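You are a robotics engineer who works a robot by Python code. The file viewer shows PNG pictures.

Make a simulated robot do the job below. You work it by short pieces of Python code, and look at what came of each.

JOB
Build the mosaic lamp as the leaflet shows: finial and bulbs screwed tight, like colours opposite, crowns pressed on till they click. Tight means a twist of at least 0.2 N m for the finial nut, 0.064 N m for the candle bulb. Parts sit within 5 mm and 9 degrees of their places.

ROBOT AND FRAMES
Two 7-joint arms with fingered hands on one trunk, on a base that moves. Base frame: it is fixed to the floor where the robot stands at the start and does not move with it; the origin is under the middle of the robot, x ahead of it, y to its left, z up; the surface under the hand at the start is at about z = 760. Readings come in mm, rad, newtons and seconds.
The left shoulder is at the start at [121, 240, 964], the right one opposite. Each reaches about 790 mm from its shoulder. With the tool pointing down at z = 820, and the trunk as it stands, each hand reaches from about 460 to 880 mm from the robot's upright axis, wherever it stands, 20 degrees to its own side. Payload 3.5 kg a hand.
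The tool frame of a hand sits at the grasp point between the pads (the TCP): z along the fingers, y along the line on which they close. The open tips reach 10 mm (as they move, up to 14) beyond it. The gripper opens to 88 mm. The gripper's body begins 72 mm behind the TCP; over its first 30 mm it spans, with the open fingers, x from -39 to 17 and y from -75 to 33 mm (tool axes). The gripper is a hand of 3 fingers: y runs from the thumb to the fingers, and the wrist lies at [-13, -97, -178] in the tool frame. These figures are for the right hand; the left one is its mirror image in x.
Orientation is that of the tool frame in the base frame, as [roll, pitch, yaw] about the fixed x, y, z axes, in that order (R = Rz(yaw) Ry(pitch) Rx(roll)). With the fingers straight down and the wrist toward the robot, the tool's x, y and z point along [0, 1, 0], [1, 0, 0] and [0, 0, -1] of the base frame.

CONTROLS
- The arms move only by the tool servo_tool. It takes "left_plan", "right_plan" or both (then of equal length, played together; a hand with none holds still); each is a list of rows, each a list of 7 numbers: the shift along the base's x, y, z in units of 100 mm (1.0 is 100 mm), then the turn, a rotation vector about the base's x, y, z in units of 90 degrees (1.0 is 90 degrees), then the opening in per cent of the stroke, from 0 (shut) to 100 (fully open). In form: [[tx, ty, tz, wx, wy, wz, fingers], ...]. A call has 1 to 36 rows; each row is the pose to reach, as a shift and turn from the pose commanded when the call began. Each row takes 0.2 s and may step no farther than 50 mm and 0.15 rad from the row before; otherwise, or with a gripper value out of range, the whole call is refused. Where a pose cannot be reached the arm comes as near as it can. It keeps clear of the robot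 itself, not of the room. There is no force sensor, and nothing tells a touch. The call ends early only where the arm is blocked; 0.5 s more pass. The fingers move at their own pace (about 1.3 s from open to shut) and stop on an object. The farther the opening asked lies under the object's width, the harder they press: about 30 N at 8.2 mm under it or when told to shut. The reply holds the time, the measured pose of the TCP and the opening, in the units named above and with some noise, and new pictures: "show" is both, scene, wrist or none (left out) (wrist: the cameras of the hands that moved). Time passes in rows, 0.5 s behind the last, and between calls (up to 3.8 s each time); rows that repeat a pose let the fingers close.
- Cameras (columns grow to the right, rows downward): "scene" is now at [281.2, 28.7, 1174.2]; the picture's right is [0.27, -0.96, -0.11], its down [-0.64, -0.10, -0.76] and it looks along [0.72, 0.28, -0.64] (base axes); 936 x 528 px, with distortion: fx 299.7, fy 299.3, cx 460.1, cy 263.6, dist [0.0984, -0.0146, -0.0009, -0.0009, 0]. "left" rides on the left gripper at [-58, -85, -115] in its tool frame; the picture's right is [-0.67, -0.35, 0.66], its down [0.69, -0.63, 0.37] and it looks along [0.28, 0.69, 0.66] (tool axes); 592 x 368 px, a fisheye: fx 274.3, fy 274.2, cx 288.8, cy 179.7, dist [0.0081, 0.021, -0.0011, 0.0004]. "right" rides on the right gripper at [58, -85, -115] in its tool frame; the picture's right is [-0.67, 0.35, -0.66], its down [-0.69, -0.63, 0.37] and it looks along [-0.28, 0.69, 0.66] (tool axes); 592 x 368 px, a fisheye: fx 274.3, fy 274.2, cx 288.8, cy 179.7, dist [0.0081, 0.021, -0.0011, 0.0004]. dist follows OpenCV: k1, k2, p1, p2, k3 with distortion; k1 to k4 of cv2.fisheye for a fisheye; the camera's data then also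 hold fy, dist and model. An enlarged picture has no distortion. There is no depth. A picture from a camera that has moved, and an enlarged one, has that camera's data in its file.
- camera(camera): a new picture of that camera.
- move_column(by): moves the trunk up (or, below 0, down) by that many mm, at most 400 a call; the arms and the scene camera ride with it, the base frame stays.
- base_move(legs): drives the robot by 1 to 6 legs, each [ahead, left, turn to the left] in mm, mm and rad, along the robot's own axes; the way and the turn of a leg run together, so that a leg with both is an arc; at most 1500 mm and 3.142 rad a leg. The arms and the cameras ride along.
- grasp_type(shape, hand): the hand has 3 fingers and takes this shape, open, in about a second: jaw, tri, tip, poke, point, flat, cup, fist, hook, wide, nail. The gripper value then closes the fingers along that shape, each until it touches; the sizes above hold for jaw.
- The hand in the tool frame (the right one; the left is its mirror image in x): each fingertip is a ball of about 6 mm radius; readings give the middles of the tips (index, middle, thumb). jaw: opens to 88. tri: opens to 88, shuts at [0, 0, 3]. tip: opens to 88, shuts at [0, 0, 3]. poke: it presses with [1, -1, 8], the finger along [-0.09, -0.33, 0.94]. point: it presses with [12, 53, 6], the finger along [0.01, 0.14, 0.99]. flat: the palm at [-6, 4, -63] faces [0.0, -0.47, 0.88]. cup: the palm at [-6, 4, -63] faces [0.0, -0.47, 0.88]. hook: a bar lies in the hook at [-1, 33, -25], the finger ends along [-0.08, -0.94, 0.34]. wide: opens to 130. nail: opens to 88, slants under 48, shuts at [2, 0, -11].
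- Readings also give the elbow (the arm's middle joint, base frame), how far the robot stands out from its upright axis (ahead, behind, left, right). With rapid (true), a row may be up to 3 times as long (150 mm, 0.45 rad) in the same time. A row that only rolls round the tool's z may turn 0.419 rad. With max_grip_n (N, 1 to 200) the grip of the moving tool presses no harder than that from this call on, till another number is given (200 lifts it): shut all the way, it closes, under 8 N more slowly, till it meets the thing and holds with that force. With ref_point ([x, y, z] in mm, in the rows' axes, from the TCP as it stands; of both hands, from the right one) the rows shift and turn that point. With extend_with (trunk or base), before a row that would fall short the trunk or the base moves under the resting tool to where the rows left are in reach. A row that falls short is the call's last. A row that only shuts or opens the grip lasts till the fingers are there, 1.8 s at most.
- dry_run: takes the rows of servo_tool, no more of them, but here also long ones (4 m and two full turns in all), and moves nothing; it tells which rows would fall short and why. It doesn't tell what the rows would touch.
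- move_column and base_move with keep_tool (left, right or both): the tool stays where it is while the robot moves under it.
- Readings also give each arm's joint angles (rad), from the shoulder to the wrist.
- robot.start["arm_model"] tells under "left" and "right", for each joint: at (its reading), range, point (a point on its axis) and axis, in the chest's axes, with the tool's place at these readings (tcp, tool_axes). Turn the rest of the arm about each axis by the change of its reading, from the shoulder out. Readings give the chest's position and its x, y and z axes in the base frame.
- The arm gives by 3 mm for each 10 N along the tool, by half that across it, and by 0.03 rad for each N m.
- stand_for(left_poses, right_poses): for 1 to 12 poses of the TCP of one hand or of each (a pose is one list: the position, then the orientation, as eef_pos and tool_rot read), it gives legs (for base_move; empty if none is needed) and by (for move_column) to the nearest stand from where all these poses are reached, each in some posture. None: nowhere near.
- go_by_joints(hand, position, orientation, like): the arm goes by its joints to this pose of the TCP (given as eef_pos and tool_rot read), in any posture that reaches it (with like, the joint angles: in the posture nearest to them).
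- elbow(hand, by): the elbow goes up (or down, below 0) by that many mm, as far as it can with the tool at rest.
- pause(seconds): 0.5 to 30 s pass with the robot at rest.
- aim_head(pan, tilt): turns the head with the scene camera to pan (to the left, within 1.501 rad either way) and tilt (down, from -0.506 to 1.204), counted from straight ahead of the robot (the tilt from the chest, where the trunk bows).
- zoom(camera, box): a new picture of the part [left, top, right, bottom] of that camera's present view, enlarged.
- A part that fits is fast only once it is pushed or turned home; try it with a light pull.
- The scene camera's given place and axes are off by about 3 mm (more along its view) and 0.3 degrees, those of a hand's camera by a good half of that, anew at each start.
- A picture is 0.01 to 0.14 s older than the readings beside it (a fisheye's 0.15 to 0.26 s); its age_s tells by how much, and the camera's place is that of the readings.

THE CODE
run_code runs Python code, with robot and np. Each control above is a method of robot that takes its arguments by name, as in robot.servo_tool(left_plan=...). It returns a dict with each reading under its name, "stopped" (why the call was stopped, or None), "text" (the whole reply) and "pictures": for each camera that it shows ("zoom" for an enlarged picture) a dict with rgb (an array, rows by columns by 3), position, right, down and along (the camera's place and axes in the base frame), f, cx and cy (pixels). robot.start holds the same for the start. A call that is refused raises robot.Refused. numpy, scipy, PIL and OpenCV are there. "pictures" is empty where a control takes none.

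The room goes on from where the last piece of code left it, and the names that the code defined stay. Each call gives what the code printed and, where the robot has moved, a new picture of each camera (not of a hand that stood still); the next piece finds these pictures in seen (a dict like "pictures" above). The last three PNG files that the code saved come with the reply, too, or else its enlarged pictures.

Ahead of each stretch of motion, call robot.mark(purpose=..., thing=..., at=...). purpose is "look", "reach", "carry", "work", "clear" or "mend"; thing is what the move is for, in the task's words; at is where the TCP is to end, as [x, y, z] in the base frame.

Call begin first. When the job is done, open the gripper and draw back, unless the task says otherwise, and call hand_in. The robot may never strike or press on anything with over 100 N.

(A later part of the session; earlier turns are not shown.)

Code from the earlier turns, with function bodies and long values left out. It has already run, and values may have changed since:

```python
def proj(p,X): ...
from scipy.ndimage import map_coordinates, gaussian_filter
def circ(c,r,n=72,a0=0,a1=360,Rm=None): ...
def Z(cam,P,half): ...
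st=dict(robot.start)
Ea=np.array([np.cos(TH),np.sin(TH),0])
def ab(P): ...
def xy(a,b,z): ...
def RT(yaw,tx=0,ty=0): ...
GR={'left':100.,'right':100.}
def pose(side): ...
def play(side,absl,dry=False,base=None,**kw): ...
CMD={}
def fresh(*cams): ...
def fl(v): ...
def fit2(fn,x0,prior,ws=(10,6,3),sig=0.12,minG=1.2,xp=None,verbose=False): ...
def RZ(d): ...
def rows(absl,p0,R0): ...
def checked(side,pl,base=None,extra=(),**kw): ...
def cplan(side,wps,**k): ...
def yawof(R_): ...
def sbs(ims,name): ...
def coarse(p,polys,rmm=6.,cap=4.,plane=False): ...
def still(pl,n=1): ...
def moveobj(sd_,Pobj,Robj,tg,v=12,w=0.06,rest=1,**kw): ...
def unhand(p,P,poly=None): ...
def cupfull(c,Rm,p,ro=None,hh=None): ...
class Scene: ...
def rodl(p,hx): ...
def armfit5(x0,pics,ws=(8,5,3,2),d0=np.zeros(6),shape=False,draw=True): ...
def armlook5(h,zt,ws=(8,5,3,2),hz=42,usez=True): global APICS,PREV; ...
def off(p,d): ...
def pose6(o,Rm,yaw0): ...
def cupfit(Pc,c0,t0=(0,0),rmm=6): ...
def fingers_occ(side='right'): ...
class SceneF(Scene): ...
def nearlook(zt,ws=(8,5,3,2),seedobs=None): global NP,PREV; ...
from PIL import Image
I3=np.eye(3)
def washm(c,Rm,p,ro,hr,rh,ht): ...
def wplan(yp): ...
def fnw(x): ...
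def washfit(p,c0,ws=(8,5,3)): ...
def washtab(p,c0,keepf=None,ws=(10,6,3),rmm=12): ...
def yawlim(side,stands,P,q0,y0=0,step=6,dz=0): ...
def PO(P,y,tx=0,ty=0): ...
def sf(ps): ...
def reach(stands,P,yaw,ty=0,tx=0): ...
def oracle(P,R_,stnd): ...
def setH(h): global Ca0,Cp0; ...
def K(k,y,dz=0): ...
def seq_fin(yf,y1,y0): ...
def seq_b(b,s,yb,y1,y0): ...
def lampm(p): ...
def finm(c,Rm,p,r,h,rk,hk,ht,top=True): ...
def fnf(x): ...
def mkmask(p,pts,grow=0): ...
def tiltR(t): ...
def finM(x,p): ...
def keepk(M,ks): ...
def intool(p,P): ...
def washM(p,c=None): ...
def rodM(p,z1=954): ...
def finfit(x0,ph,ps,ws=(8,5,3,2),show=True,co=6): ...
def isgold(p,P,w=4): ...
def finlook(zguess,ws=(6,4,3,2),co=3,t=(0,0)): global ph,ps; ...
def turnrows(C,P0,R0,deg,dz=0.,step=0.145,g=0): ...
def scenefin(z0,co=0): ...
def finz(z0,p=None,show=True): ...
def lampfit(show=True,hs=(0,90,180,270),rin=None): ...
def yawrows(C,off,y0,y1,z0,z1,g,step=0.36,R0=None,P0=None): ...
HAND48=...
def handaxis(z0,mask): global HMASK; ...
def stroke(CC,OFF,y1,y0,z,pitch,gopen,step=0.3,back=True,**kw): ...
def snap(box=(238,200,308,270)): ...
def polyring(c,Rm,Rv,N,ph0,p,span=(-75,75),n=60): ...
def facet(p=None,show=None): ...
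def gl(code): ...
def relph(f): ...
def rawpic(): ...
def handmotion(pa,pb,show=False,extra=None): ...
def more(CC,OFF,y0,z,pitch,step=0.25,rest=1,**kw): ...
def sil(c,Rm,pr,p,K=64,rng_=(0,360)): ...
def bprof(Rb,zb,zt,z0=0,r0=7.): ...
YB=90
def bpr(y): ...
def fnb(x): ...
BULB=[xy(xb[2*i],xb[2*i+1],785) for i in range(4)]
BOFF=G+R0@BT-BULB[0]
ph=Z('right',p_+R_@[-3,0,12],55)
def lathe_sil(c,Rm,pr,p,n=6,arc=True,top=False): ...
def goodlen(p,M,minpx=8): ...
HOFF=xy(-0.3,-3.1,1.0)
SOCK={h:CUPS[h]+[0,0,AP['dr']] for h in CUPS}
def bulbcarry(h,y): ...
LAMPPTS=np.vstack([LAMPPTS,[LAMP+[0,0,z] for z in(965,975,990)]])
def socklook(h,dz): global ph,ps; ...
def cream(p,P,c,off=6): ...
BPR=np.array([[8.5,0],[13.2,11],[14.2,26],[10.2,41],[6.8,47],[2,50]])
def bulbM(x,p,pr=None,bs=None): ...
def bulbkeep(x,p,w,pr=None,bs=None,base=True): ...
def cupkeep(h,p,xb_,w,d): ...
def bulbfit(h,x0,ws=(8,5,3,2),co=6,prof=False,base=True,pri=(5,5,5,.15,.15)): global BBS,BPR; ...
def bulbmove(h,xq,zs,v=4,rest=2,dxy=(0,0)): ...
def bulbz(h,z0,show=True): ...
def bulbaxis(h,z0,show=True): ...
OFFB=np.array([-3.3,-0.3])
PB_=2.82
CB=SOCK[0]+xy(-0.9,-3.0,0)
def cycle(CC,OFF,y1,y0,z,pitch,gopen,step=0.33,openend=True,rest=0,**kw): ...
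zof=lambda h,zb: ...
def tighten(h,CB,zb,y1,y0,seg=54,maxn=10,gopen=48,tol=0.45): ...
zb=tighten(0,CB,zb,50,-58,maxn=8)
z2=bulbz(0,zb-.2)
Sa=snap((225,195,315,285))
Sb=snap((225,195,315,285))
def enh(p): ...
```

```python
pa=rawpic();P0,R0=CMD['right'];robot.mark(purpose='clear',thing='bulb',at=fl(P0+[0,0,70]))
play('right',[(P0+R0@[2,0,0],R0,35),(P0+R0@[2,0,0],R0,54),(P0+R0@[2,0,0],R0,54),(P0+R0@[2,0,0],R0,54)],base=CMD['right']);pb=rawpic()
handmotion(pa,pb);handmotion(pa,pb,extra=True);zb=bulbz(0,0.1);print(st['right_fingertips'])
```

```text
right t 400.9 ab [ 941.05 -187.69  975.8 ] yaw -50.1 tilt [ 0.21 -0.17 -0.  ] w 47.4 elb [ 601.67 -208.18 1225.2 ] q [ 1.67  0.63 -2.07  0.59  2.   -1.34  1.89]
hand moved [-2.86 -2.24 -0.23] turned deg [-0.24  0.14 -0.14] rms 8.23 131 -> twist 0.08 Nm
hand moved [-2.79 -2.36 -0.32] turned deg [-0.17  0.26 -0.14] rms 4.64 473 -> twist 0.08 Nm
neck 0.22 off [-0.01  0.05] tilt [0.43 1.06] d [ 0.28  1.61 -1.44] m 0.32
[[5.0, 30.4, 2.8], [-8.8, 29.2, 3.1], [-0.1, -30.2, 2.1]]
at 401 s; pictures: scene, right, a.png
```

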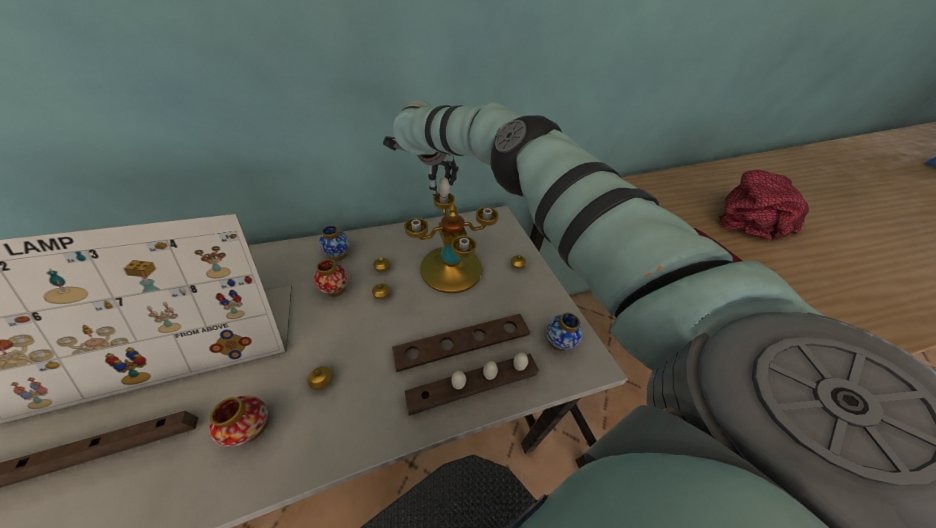

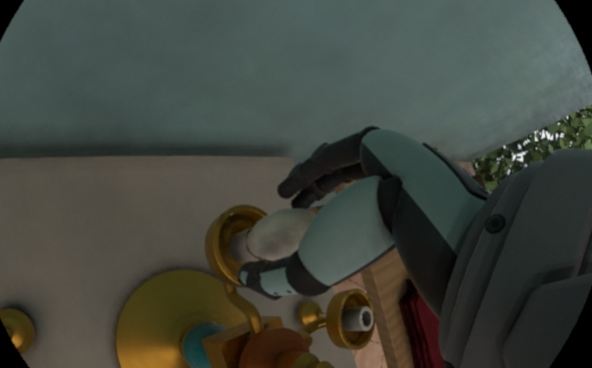

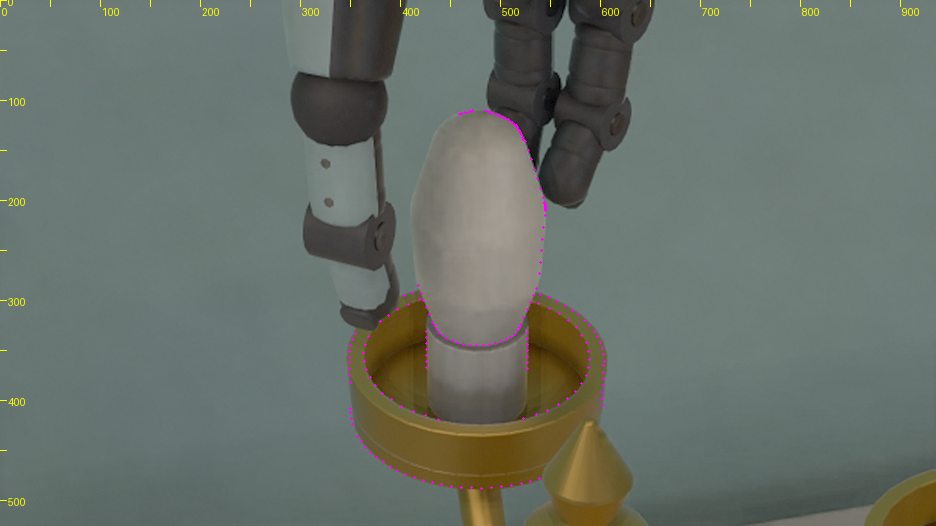

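```python
def zavg(box=(225,195,315,285),n=4):
    ims=[snap(box) for k in range(n)];q=dict(ims[0]);q['rgb']=np.mean([i['rgb'] for i in ims],0);return q
def bulbtex(h,zb,n=4):
    "the bulb's surface unrolled (angle by height), as the hand camera sees it"
    fresh('right');ps_=[Z('right',SOCK[h]+[0,0,22],42) for k in range(n)];p=ps_[0];g=np.mean([q['rgb'].astype(float).mean(2) for q in ps_],0)
    c=SOCK[h]+[0,0,zb];M=lambda d:[l_ for l_ in bulbM(np.r_[c+d,0,0],p)[:22]];X=np.r_[c,0,0]
    kk=[k&unhand(p,l_,HAND48) for k,l_ in zip(bulbkeep(X,p,3,base=False)[:22],M(0))];d=coarse(p,keepk(M(0),kk),4)
    d,m,sd=fit2(lambda d:[(p,l_) for l_ in keepk(M(d),kk)],d,[1.5]*3,ws=(8,4),minG=.4,xp=np.zeros(3))
    v=p['position']-c;a0=np.round(np.degrees(np.arctan2(v[1],v[0])));A=np.arange(-60,20,.5)+a0;Zs=np.arange(4,38,.25);Rr=np.interp(Zs,BPR[:,1],BPR[:,0])
    P=c+d+np.stack([Rr[:,None]*np.cos(np.radians(A)),Rr[:,None]*np.sin(np.radians(A)),Zs[:,None]+0*A],-1).reshape(-1,3);uv=proj(p,P)
    t=map_coordinates(g,uv.T[::-1],order=1).reshape(len(Zs),len(A));ok=unhand(p,P,HAND48).reshape(t.shape)
    from scipy.ndimage import binary_erosion
    ok=binary_erosion(ok,iterations=6,border_value=1);w=gaussian_filter(ok*1.,10);t=gaussian_filter(t,1)-gaussian_filter(t*ok,10)/np.maximum(w,1e-3);return A,t*ok,ok
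def texshift(T1,T2):
    (A1,t1,o1),(A2,t2,o2)=T1,T2;sc=[]
    ss=np.arange(-90,91)
    for s in ss:
        a_=t1[:,max(0,-s):t1.shape[1]-max(0,s)];b_=t2[:,max(0,s):t2.shape[1]-max(0,-s)];o=o1[:,max(0,-s):t1.shape[1]-max(0,s)]&o2[:,max(0,s):t2.shape[1]-max(0,-s)]
        sc.append((a_*b_)[o].sum()/np.sqrt((a_[o]**2).sum()*(b_[o]**2).sum()+1e-9) if o.sum()>1500 else 0)
    k=int(np.argmax(sc));print('bulb turned %.1f deg (match %.2f)'%(ss[k]*.5+A2[0]-A1[0],sc[k]));return ss[k]*.5+A2[0]-A1[0]
Cc=bulbaxis(0,0.15,show=False);T1=bulbtex(0,.15)
OFFT=np.array([-1.5,-0.3]);P0,R0=CMD['right'];z_=zof(0,.15)
robot.mark(purpose='work',thing='bulb',at=fl(P0))
pl=yawrows(Cc,OFFT,-50,-28,P0[2],z_,48,step=0.2,P0=P0,R0=R0);pl+=[pl[-1],(*pl[-1][:2],0)]+still(yawrows(Cc,OFFT,-28,-50,z_,z_,0,step=0.13),3)
checked('right',pl,max_grip_n=14);print(st['right_fingertips']);pa=rawpic()
P0,R0=CMD['right'];play('right',[(P0,R0,54)]*3,base=CMD['right']);pb=rawpic()
handmotion(pa,pb,extra=True);T2=bulbtex(0,.15);texshift(T1,T2);zb=bulbz(0,0.1,show=False)
sbs([Image.fromarray(np.clip(128+t[1]*80,0,255).astype(np.uint8)).resize((480,408)).convert('RGB') for t in(T1,T2)],'b.png')
```

```text
neck in tool [-6.49  1.75 23.53] neck -0.28 commanded-frame axis [-0.49 -5.34  0.43] m 0.55
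Traceback (most recent call last):
  File "code210", line 25, in <module>
    checked('right',pl,max_grip_n=14);print(st['right_fingertips']);pa=rawpic()
    ~~~~~~~^^^^^^^^^^^^^^^^^^^^^^^^^^
  File "code90", line 6, in checked
    return play(side,pl,base=base,**kw)
  File "code27", line 33, in play
    r=upd(robot.servo_tool(**{side+'_plan':rows(ch,p0,R0)},**kw));GR[side]=ch[-1][2]
          ~~~~~~~~~~~~~~~~^^^^^^^^^^^^^^^^^^^^^^^^^^^^^^^^^^^^^^
Refused: row 2 steps farther than a row can; nothing moved
at 401 s; pictures: scene, 996_zoom.png, 997_zoom.png, 998_zoom.png
```

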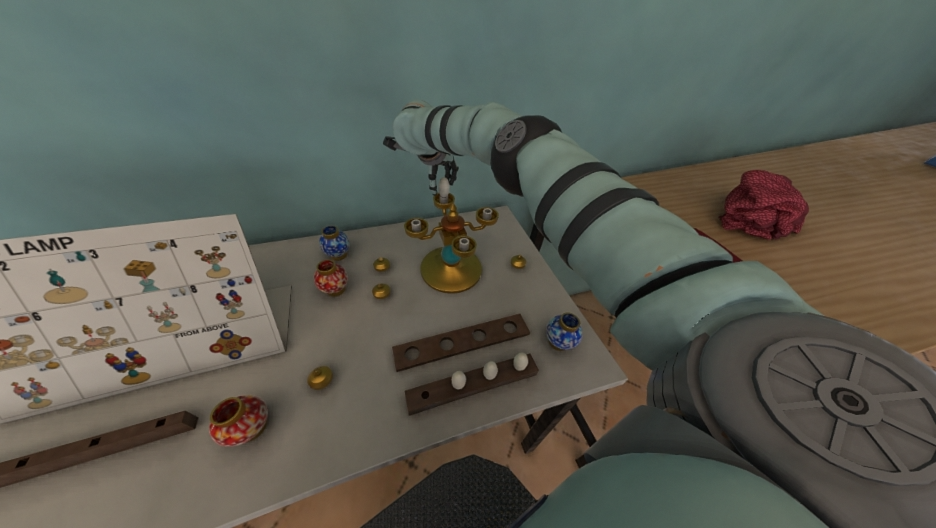

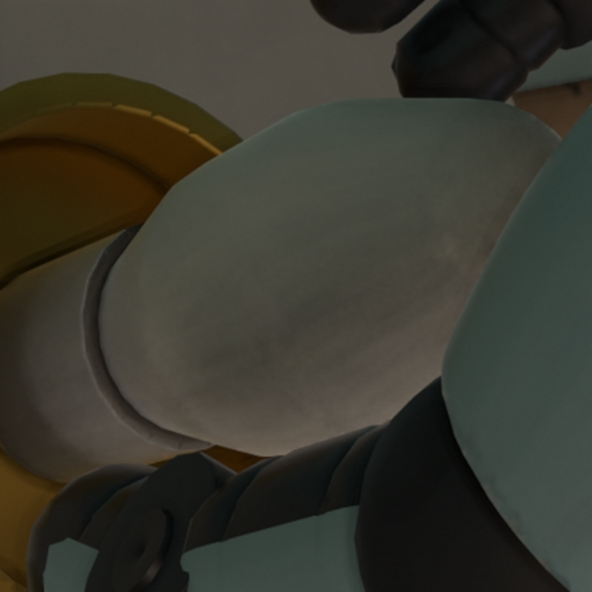

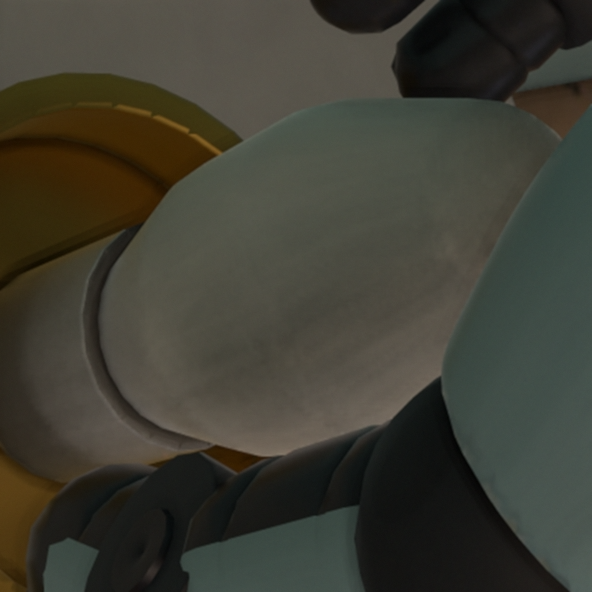

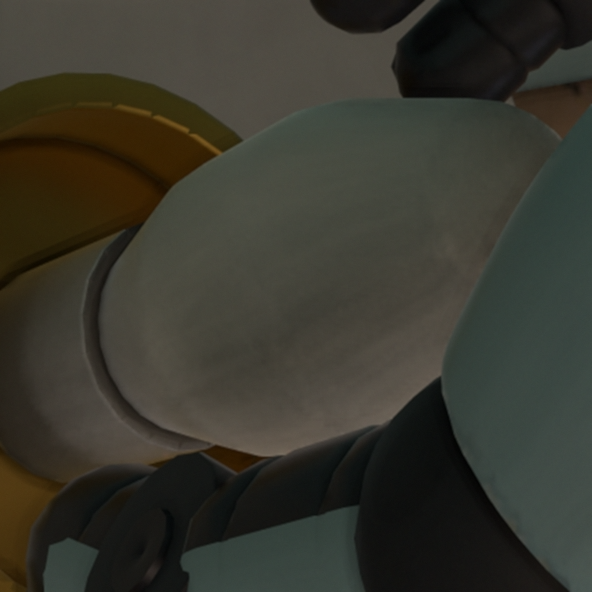

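```python
Cc=SOCK[0]+xy(-0.7,-4.8,0);P0,R0=CMD['right']
pl=yawrows(Cc,OFFT,-50,-28,P0[2],z_,48,step=0.14,P0=P0,R0=R0);pl+=[pl[-1],(*pl[-1][:2],0)]+still(yawrows(Cc,OFFT,-28,-50,z_,z_,0,step=0.13),3)
checked('right',pl,max_grip_n=14);print(st['right_fingertips']);pa=rawpic()
P0,R0=CMD['right'];play('right',[(P0,R0,54)]*3,base=CMD['right']);pb=rawpic()
handmotion(pa,pb,extra=True);T2=bulbtex(0,.15);texshift(T1,T2);zb=bulbz(0,0.1,show=False)
sbs([Image.fromarray(np.clip(128+t[1]*80,0,255).astype(np.uint8)).resize((480,408)).convert('RGB') for t in(T1,T2)],'b.png')
```

```text
right t 404.8 ab [ 938.7 -189.8  973.7] yaw -49.8 tilt [-0.15  0.   -0.  ] w 22.1 elb [ 602.53 -216.29 1233.2 ] q [ 1.69  0.67 -2.09  0.68  1.98 -1.32  1.93]
[[6.0, 14.7, 2.7], [-8.8, 16.1, 2.1], [-4.1, -18.3, 2.2]]
right t 406.6 ab [ 938.24 -190.    974.1 ] yaw -50.1 tilt [-0.15  0.    0.  ] w 47.2 elb [ 600.43 -216.92 1234.3 ] q [ 1.69  0.67 -2.09  0.67  1.98 -1.32  1.94]
hand moved [-0.59 -0.36  0.25] turned deg [-0.05  0.03 -0.29] rms 1.99 500 -> twist 0.17 Nm
bulb turned 2.5 deg (match 0.82)
neck 0.25 off [-0.01  0.03] tilt [0.41 0.88] d [ 0.24  1.79 -1.45] m 0.31
at 407 s; pictures: scene, right, b.png
```

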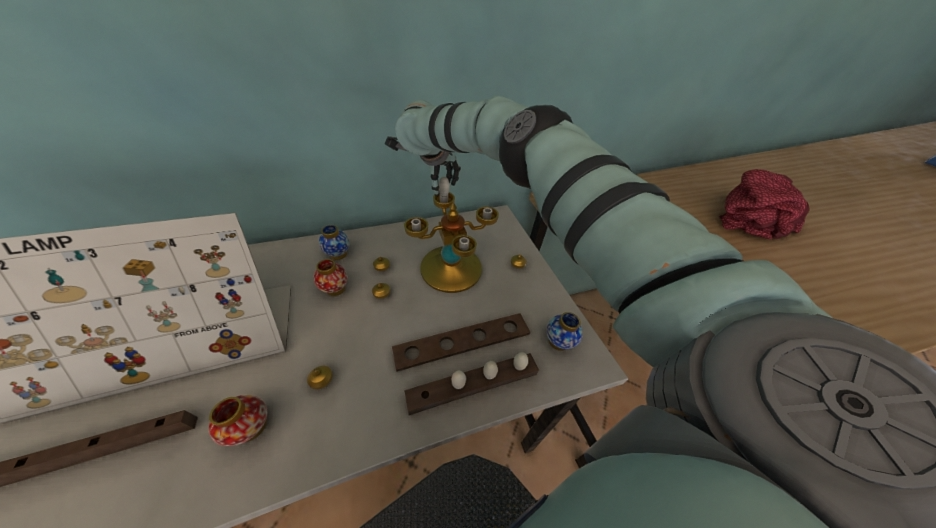

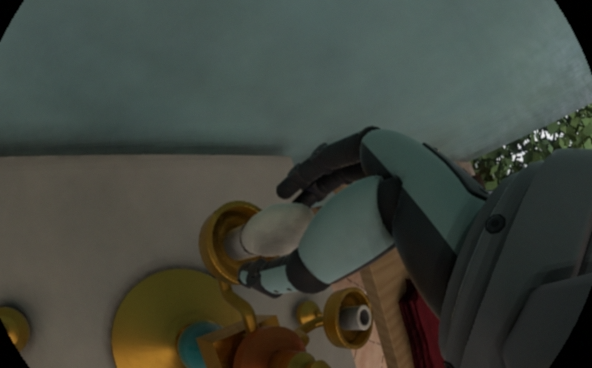

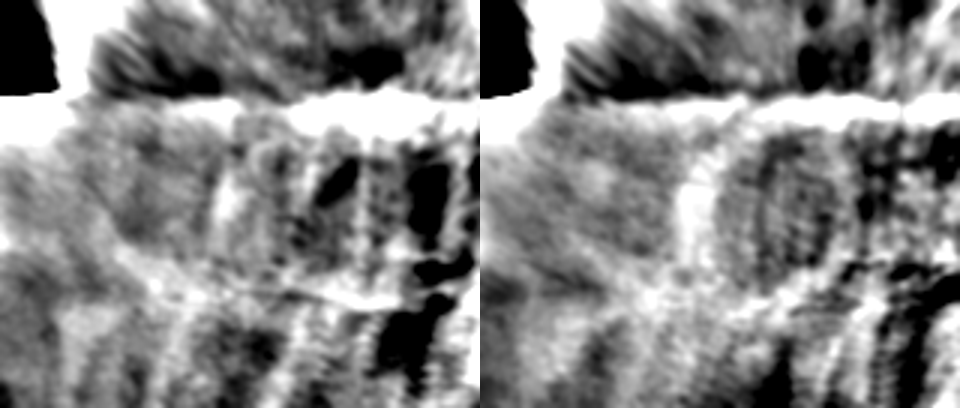

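```python
BT=np.array([-3.5,-0.5,22.0])
def bulbfetch(i,via):
    P0,R0=CMD['right'];G=BULB[i]+BOFF-RT(YB)@BT;y=yawof(R0)
    robot.mark(purpose='reach',thing='bulb',at=fl(G))
    pl=cplan('right',[dict(p=P0+[0,0,72],v=24),dict(p=via,R=RT(y+(YB-y)*.55)),dict(p=G+xy(25,0,150),R=RT(YB),g=54),dict(p=G+[0,0,55]),dict(p=G,v=16)])
    checked('right',pl+[(G,RT(YB),54),(G,RT(YB),0)],extra=[(G+[0,0,150],RT(YB),0)],max_grip_n=10);print(st['right_fingertips'])
def bulbbring(h,y,via,ylo):
    T=SOCK[h]+HOFF+[0,0,25]-RT(y)@[-4.5,0,22];P0=CMD['right'][0]
    robot.mark(purpose='carry',thing='bulb',at=fl(T-[0,0,17]))
    pl=cplan('right',[dict(p=P0+[0,0,24],v=9),dict(p=P0+[0,0,60],v=24)]+[dict(p=v,R=RT(y)) for v in via]+[dict(p=T+[0,0,24],v=28,R=RT(y)),dict(p=T,v=12)])
    tips=np.array([p+R_@[-4,0,39] for p,R_,g in pl]);print('base clearance',[int(np.linalg.norm(LAMPPTS-t,axis=1).min()) for t in tips[-12:]])
    checked('right',still(pl,2),extra=[(T-[0,0,20],RT(k),0) for k in(y,(y+ylo)/2,ylo)])
    socklook(h,14);return bulbfit(h,np.r_[SOCK[h]+[0,0,25],0,0],ws=(8,5,3,2),co=6)
def addbulb(h):
    global LAMPPTS
    LAMPPTS=np.vstack([LAMPPTS]+[circ(SOCK[h]+[0,0,z],r,n=10) for r,z in BPR])
addbulb(0)
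bulbfetch(1,xy(740,-130,1045))
assert st['right_grip_width']>12
xq=bulbbring(90,95,[xy(600,-100,965),xy(780,-95,1030)],-70)
```

```text
right t 415.5 ab [ 516.57 -105.99  806.7 ] yaw 90.0 tilt [-0.21  0.    0.  ] w 19.8 elb [ 520.98 -418.57 1174.  ] q [ 1.11  1.27 -1.85  2.19  0.83 -0.31  0.29]
[[5.1, 13.2, 3.0], [-9.1, 16.6, 3.8], [1.3, -16.6, 2.4]]
base clearance [161, 137, 110, 89, 77, 77, 58, 43, 33, 25, 15, 12]
right t 419.8 ab [ 847.   -100.35 1000.7 ] yaw 95.0 tilt [0.03 0.06 0.  ] w 19.7 elb [ 592.09 -288.83 1190.3 ] q [ 1.39  0.86 -1.14  0.77  2.6  -1.61 -0.83]
neck-socket [ 5.6  -0.13 25.29] tip [ 5.42 -0.27  9.1 ] tilt [-0.63  0.49] d [ 1.36 -0.47  1.01 -0.39 -0.9   0.22] m 0.30 sd [0.08 0.05 0.11] in tool [-8.52  1.2  24.32]
at 420 s; pictures: scene, right, a.png
```

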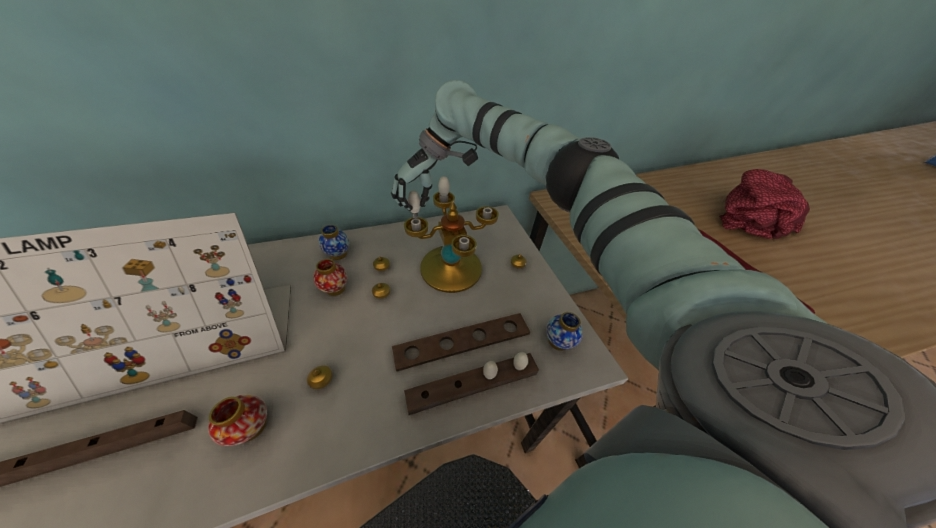

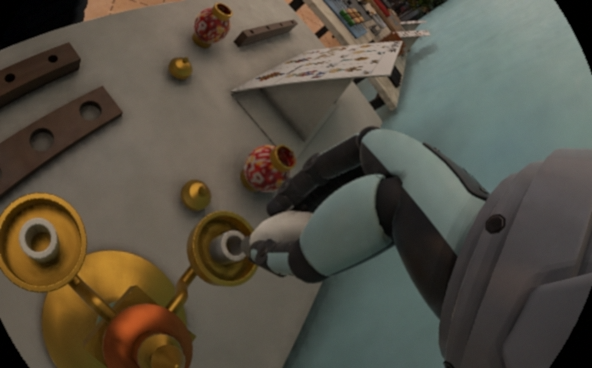

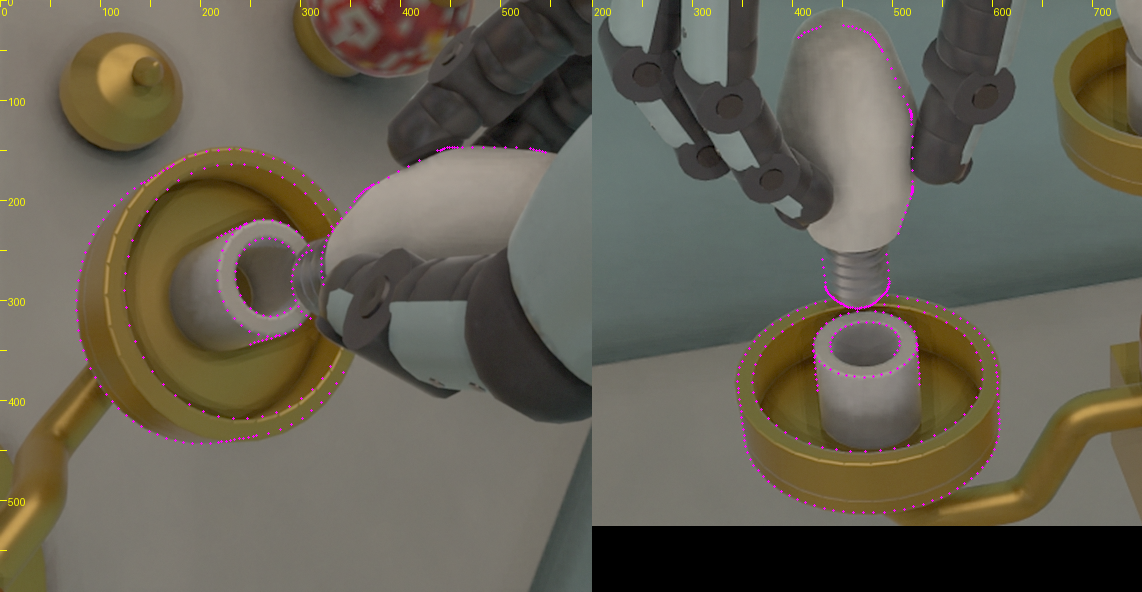

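```python
def cream(p,P,c,off=6):
    uv=proj(p,P);t=np.gradient(uv,axis=0);t/=np.linalg.norm(t,axis=1)[:,None]+1e-9;n=np.c_[t[:,1],-t[:,0]];n*=np.sign(((proj(p,c)-uv)*n).sum(1))[:,None]
    if '_c' not in p: p['_c']=gaussian_filter(p['rgb'].astype(float),(1,1,0))
    im=p['_c'];H,W=im.shape[:2];ok=np.ones(len(P),bool);ref=np.percentile(im[...,0],50)
    for o in(off,off+4):
        for s in(-4,4):
            q=np.round(uv+n*o+t*s).astype(int);col=im[q[:,1].clip(0,H-1),q[:,0].clip(0,W-1)];ok&=(col[:,0]>0.75*ref)&(col[:,0]>col[:,1]-5)
    return ok
socklook=lambda h,dz:globals().update(zip(('ph','ps'),(fresh('right','scene'),Z('right',SOCK[h]+[0,0,dz+2],72),Z('scene',SOCK[h]+[0,0,dz+12],28))[1:]))
socklook(90,14)
xq=bulbfit(90,np.r_[SOCK[90]+xy(5,0,25.5),-0.02,0.06],ws=(14,10,6,4,3,2),co=0)
```

```text
neck-socket [ 4.25 -0.27 28.14] tip [ 3.21  0.24 11.98] tilt [0.9  3.98] d [ 1.4  -0.27  0.49 -0.07 -0.89 -0.07] m 0.34 sd [0.08 0.05 0.1 ] in tool [-7.05  1.   20.96]
at 420 s; pictures: a.png
```

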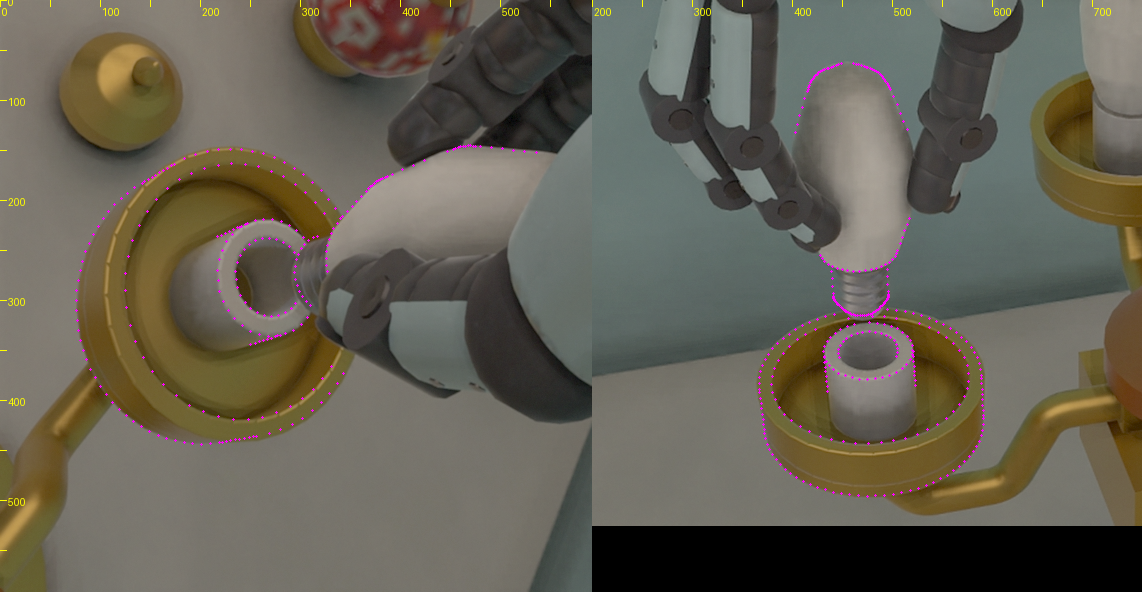

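```python
d_=0.8*Ea
moveobj('right',xq[:3],tiltR(xq[3:5]),[(SOCK[90]+d_+[0,0,19],I3,dict(v=4)),(SOCK[90]+d_+[0,0,6.5],I3,dict(v=3.5))],rest=2)
socklook(90,6);xq=bulbfit(90,np.r_[SOCK[90]+[0,0,9],0,0],ws=(8,6,4,3,2),co=3,base=False);print(st['right_fingertips'])
```

```text
right t 422.1 ab [840.2  -98.23 979.6 ] yaw 94.9 tilt [ 1.92 -3.5  -0.12] w 20.4 elb [ 587.83 -306.42 1175.4 ] q [ 1.3   0.89 -1.07  0.93  2.44 -1.49 -0.83]
neck-socket [-0.05 -0.01  8.75] tip [ 0.08 -0.09 -7.45] tilt [-0.17 -0.54] d [ 2.28 -0.86 -0.45 -0.1  -0.93  0.15] m 0.31 sd [0.11 0.09 0.12] in tool [-7.3   1.33 20.12]
[[5.1, 11.9, 1.9], [-9.3, 16.9, 2.4], [0.2, -15.8, 2.4]]
at 422 s; pictures: scene, right, a.png
```

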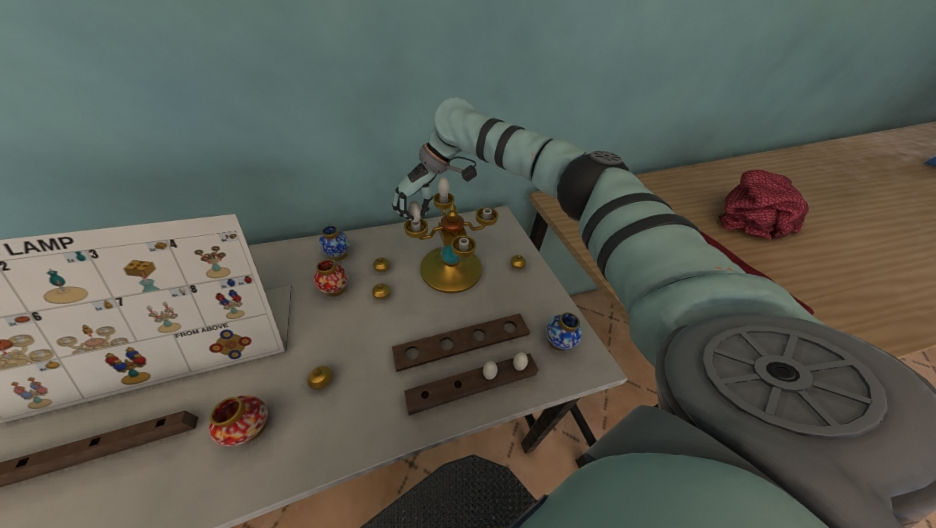

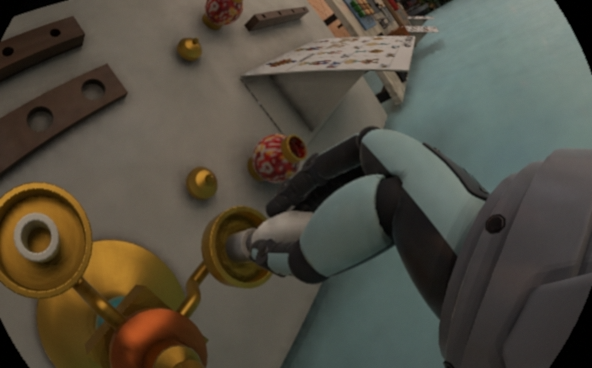

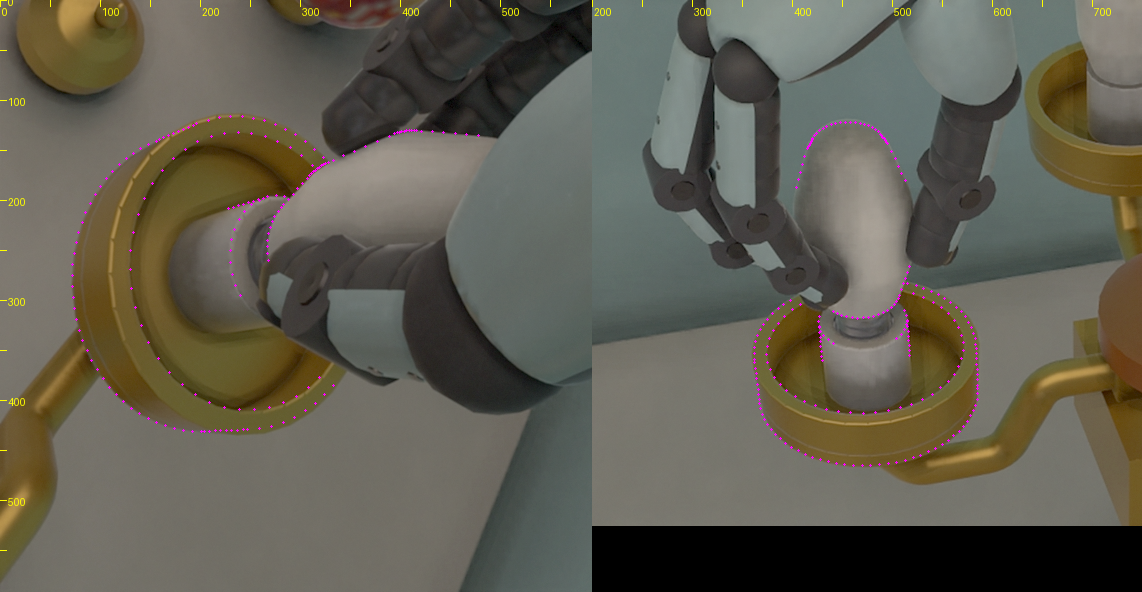

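```python
def firststroke(h,xq,degs):
    P0,R0=CMD['right'];C=P0+R0@intool(ph,xq[:3]-xq[5:8]);print('axis',ab(C-SOCK[h]))
    robot.mark(purpose='work',thing='bulb',at=fl(P0))
    for dg in degs:
        pl=turnrows(C,P0,R0,-dg,dz=-0.3*dg/150,step=0.145);pl+=[pl[-1],(*pl[-1][:2],52),(*pl[-1][:2],52)]
        if robot.dry_run(right_plan=rows(pl,P0,R0))['text'].startswith('every'): break
    print('stroke',dg);checked('right',pl);zb=bulbz(h,8.8-PB_*dg/360);Cc=bulbaxis(h,zb);return zb,(C+Cc)/2
zb,CB=firststroke(90,xq,(160,150,140,120))
def bestrange(h,CB,y1s,y0s):
    P0,R0=CMD['right'];yc=yawof(R0)
    def ok(y1,y0):
        pl=yawrows(CB,OFFT,yc,y1,P0[2],zof(h,7),48,step=.38,P0=P0,R0=R0)+yawrows(CB,OFFT,y1,y0,zof(h,3),zof(h,0),48,step=.33)
        return robot.dry_run(right_plan=rows(pl,P0,R0))['text'].startswith('every')
    y1=next(y for y in y1s if ok(y,0));y0=next(y for y in y0s if ok(y1,y));print('range',y1,y0);return y1,y0
y1,y0=bestrange(90,CB,(110,105,100,95,90),(-90,-85,-80,-75,-70,-65,-60))
```

```text
axis [-1.06 -1.28  6.17]
stroke 160
right t 428.6 ab [857.01 -94.08 976.9 ] yaw -65.1 tilt [ 2.21 -3.44 -0.13] w 45.3 elb [ 599.9  -199.13 1223.2 ] q [ 1.63  0.62 -1.65  0.9   1.97 -1.98  2.64]
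neck 7.45 off [-0.06  0.01] tilt [-0.18  1.03] d [ 1.26 -0.68 -1.37] m 0.26
neck in tool [-9.19  2.68 17.87] neck 6.92 commanded-frame axis [-2.04 -3.32  1.24] m 0.59
range 110 -90
at 429 s; pictures: scene, right, a.png, b.png
```

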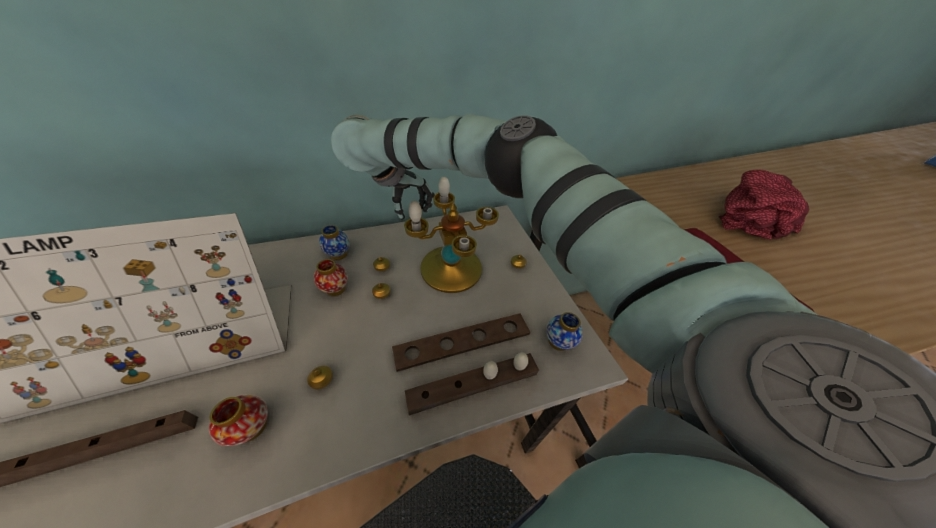

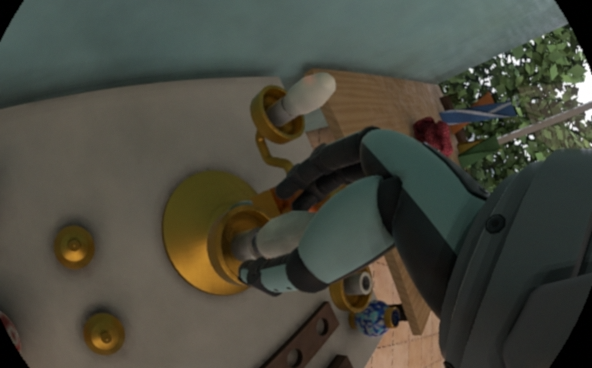

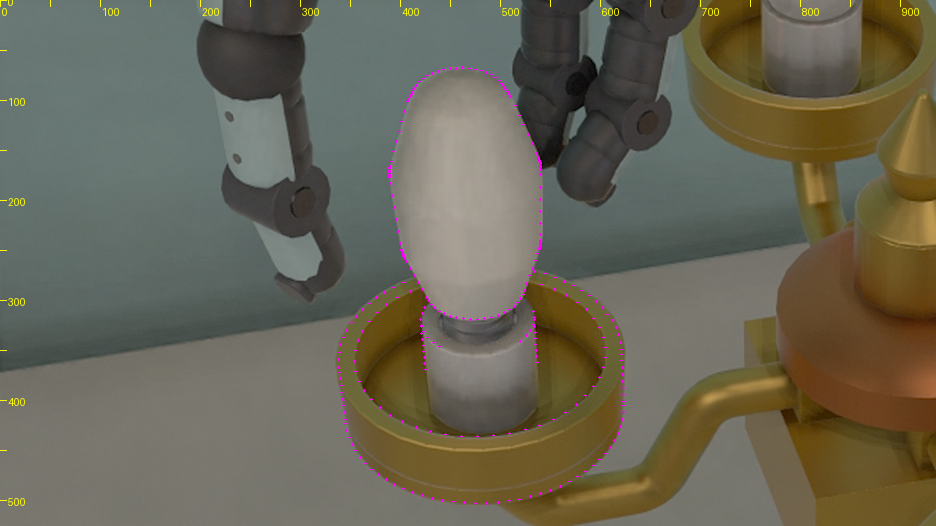

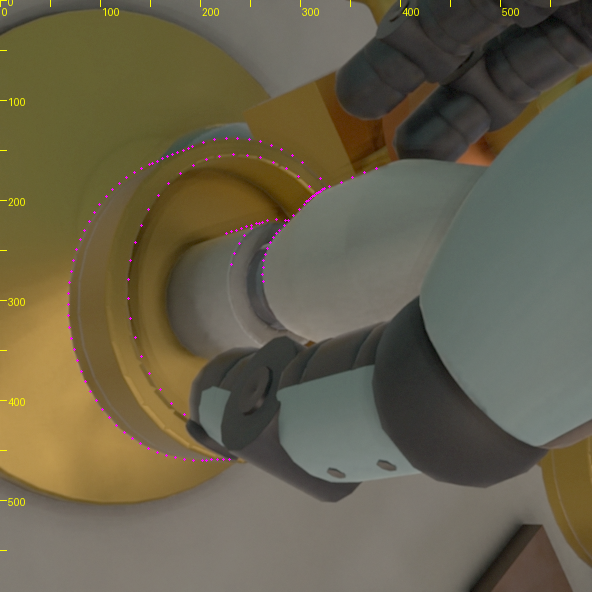

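```python
OFFM=np.array([-2.0,-0.3])
def runin(h,CB,zb,y1,y0,gopen=48):
    span=y1-y0;per=PB_*span/360
    while zb-0.22>PB_*(span-22)/360:
        left=(zb-0.22)/PB_*360;n=int(np.ceil((left+22)/span));dg=min(span,(left+22)/n+4) if n>1 else span
        dg=min(dg,left-45);ya=min(y1,y0+dg+0);
        cycle(CB,OFFM,y0+dg,y0,zof(h,zb),PB_,gopen,max_grip_n=10);z2=bulbz(h,zb-PB_*dg/360);print('   stroke %.0f sank %.2f of %.2f'%(dg,zb-z2,PB_*dg/360));ok=zb-z2>0.6*PB_*dg/360;zb=z2
        if st['stopped'] or not ok: break
    return zb
zb=runin(90,CB,zb,105,-85)
```

```text
right t 435.5 ab [849.73 -97.91 982.8 ] yaw -85.1 tilt [-0.03  0.    0.  ] w 40.4 elb [ 598.63 -174.48 1210.5 ] q [ 1.61  0.53 -1.58  0.73  2.1  -2.22  3.02]
neck 5.93 off [-0.05 -0.06] tilt [-0.4   0.87] d [ 0.76 -0.71 -1.09] m 0.32
   stroke 190 sank 1.52 of 1.49
right t 442.6 ab [851.75 -98.49 980.1 ] yaw -84.9 tilt [ 0.26 -0.17 -0.  ] w 41.5 elb [ 598.18 -177.25 1198.9 ] q [ 1.57  0.52 -1.48  0.72  2.03 -2.27  3.03]
neck 4.45 off [-0.04 -0.03] tilt [-0.42  0.74] d [ 0.52 -0.71 -0.97] m 0.24
   stroke 190 sank 1.47 of 1.49
right t 449.7 ab [851.67 -99.7  978.8 ] yaw -84.9 tilt [-0.03  0.   -0.  ] w 40.2 elb [ 599.52 -174.17 1204.  ] q [ 1.56  0.52 -1.47  0.72  2.02 -2.27  3.03]
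neck 3.07 off [-0.05 -0.03] tilt [-0.36  0.89] d [ 0.65 -0.74 -1.11] m 0.28
   stroke 190 sank 1.39 of 1.49
right t 456.1 ab [850.7  -98.14 977.7 ] yaw -84.9 tilt [ 0.03 -0.23 -0.  ] w 42.3 elb [ 603.33 -172.4  1203.8 ] q [ 1.59  0.53 -1.54  0.73  2.07 -2.24  3.02]
neck 2.03 off [-0.04 -0.03] tilt [-0.39  0.74] d [ 0.67 -0.64 -0.89] m 0.25
   stroke 132 sank 1.04 of 1.04
right t 461.7 ab [850.24 -99.67 976.  ] yaw -85.0 tilt [-0.15  0.    0.  ] w 40.6 elb [ 600.29 -171.79 1203.5 ] q [ 1.59  0.52 -1.56  0.72  2.07 -2.22  3.01]
neck 1.04 off [-0.06 -0.04] tilt [-0.34  1.03] d [ 1.03 -0.66 -1.21] m 0.30
   stroke 130 sank 0.99 of 1.02
at 462 s; pictures: scene, right, a.png
```

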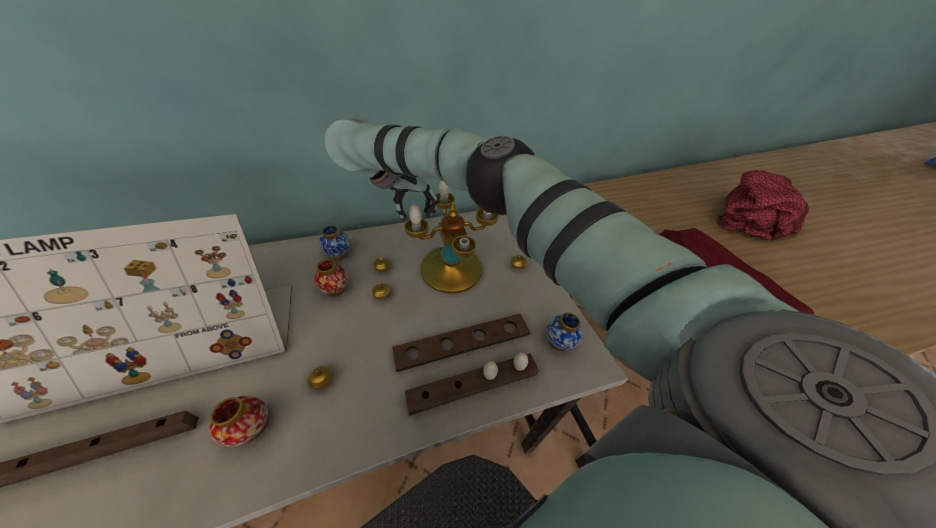

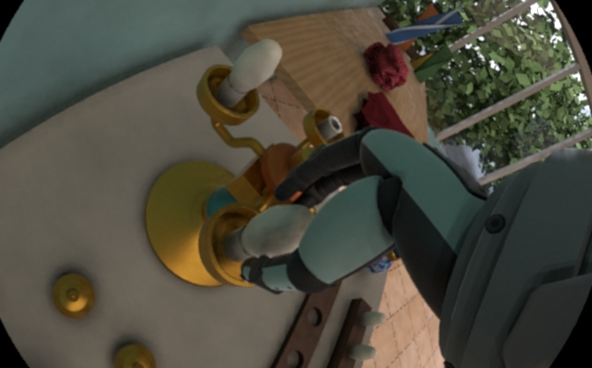

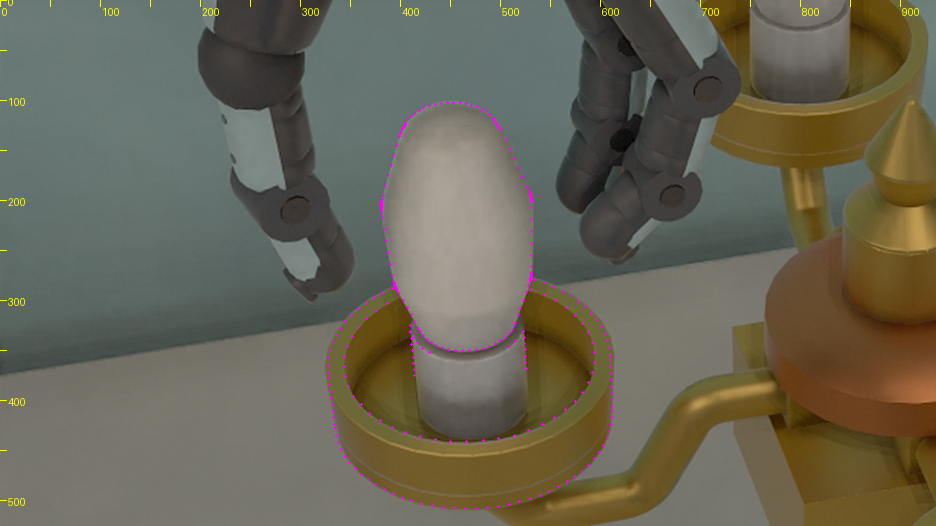

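```python
def windup(h,p0=None):
    "hand's yaw against the commanded one"
    return yawof(pose('right')[1])-yawof(CMD['right'][1])
def laststroke(h,CB,zb,yend,over_=22):
    Cc=bulbaxis(h,zb,show=False);C2=(CB+Cc)/2;dg=(zb-0.22)/PB_*360+over_;ya=yend+dg;P0,R0=CMD['right'];z_=zof(h,zb);ze=zof(h,.22)
    pl=yawrows(C2,OFFT,yawof(R0),ya,P0[2],z_,48,step=0.38,P0=P0,R0=R0);pl+=[(*pl[-1][:2],0)]
    n=int(np.ceil(np.radians(dg)/.2))+1;s=np.r_[.6,np.linspace(1.45,.5,n-1)];s=np.cumsum(s)/s.sum()
    pl+=[(np.r_[C2[:2],max(ze,z_-PB_*dg*k/360)]-RT(ya-dg*k)@[*OFFT,0],RT(ya-dg*k),0) for k in s]
    checked('right',still(pl,3),max_grip_n=14);print('wind-up',windup(h),st['right_fingertips']);return C2,bulbz(h,.25)
def letgo(h):
    pa=rawpic();P0,R0=CMD['right'];robot.mark(purpose='clear',thing='bulb',at=fl(P0+[0,0,70]));play('right',[(P0,R0,54)]*3,base=CMD['right']);pb=rawpic()
    handmotion(pa,pb,extra=True);return bulbz(h,0.2)
C2,zb=laststroke(90,CB,zb,-50)
```

```text
neck in tool [-1.78 -0.89 21.74] neck 0.49 commanded-frame axis [-1.38 -1.7   2.27] m 0.57
right t 468.2 ab [850.35 -97.03 975.4 ] yaw -49.9 tilt [-0.32 -0.06  0.  ] w 20.5 elb [ 601.25 -253.9  1215.4 ] q [ 1.55  0.78 -1.51  1.25  1.69 -1.9   2.56]
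wind-up 0.11998694492716311 [[6.4, 14.9, 2.8], [-8.7, 16.6, 2.2], [-2.0, -18.0, 1.8]]
neck 0.20 off [-0.06 -0.06] tilt [0.02 1.41] d [ 0.68 -0.52 -1.3 ] m 0.32
at 468 s; pictures: scene, right, a.png
```

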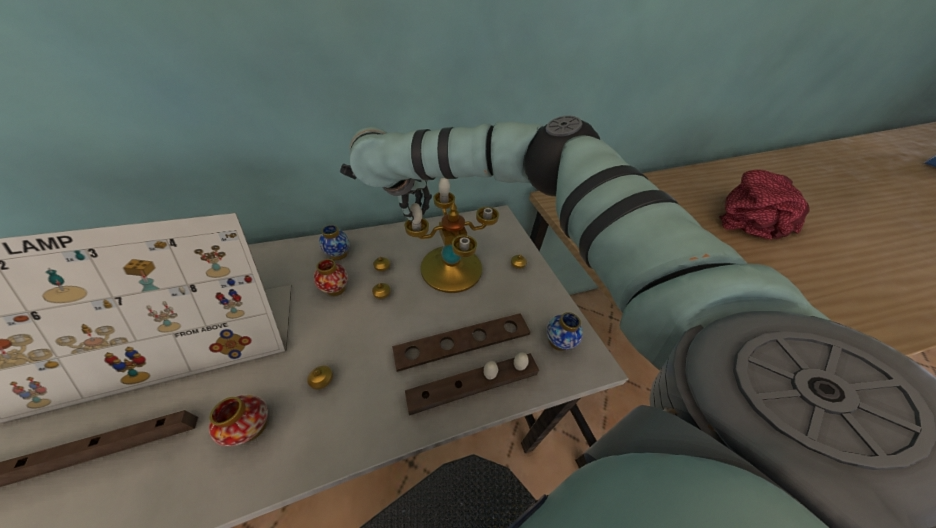

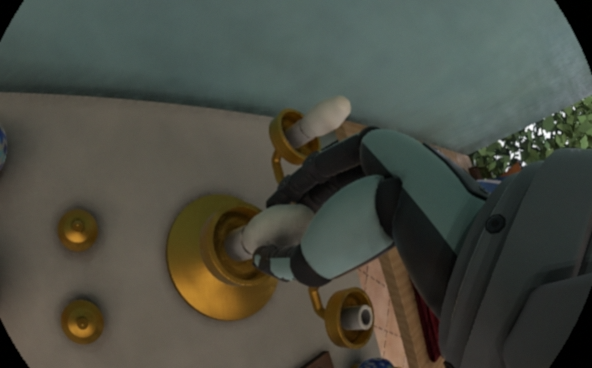

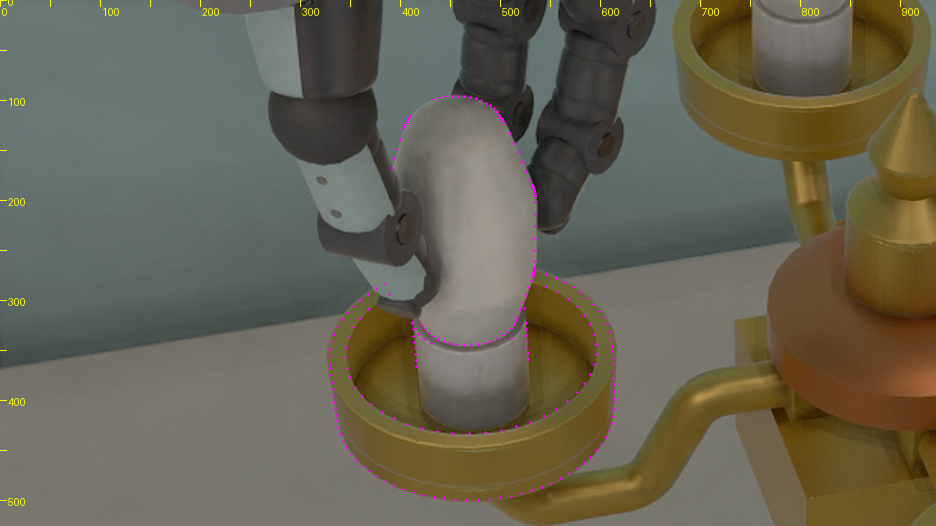

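```python
more(C2,OFFT,-60,CMD['right'][0][2],0,step=0.1,rest=3);print('wind-up',windup(90),st['right_fingertips'])
zb=letgo(90)
```

```text
right t 469.6 ab [851.22 -96.82 976.4 ] yaw -59.6 tilt [-0.26  0.06 -0.  ] w 19.7 elb [ 601.12 -234.45 1216.8 ] q [ 1.57  0.72 -1.54  1.14  1.8  -1.99  2.71]
wind-up 0.37912084749503805 [[6.9, 14.1, 3.4], [-8.7, 16.6, 2.2], [-0.5, -17.6, 1.9]]
right t 471.4 ab [850.52 -96.76 975.5 ] yaw -59.6 tilt [-0.03 -0.17  0.  ] w 46.4 elb [ 603.84 -234.68 1217.5 ] q [ 1.57  0.72 -1.54  1.13  1.8  -1.99  2.71]
hand moved [-1.32 -0.57  0.23] turned deg [ 0.04  0.23 -0.18] rms 4.81 563 -> twist 0.10 Nm
neck 0.16 off [-0.05 -0.02] tilt [-0.33  0.79] d [ 0.76 -0.47 -1.12] m 0.25
at 471 s; pictures: scene, right, a.png
```

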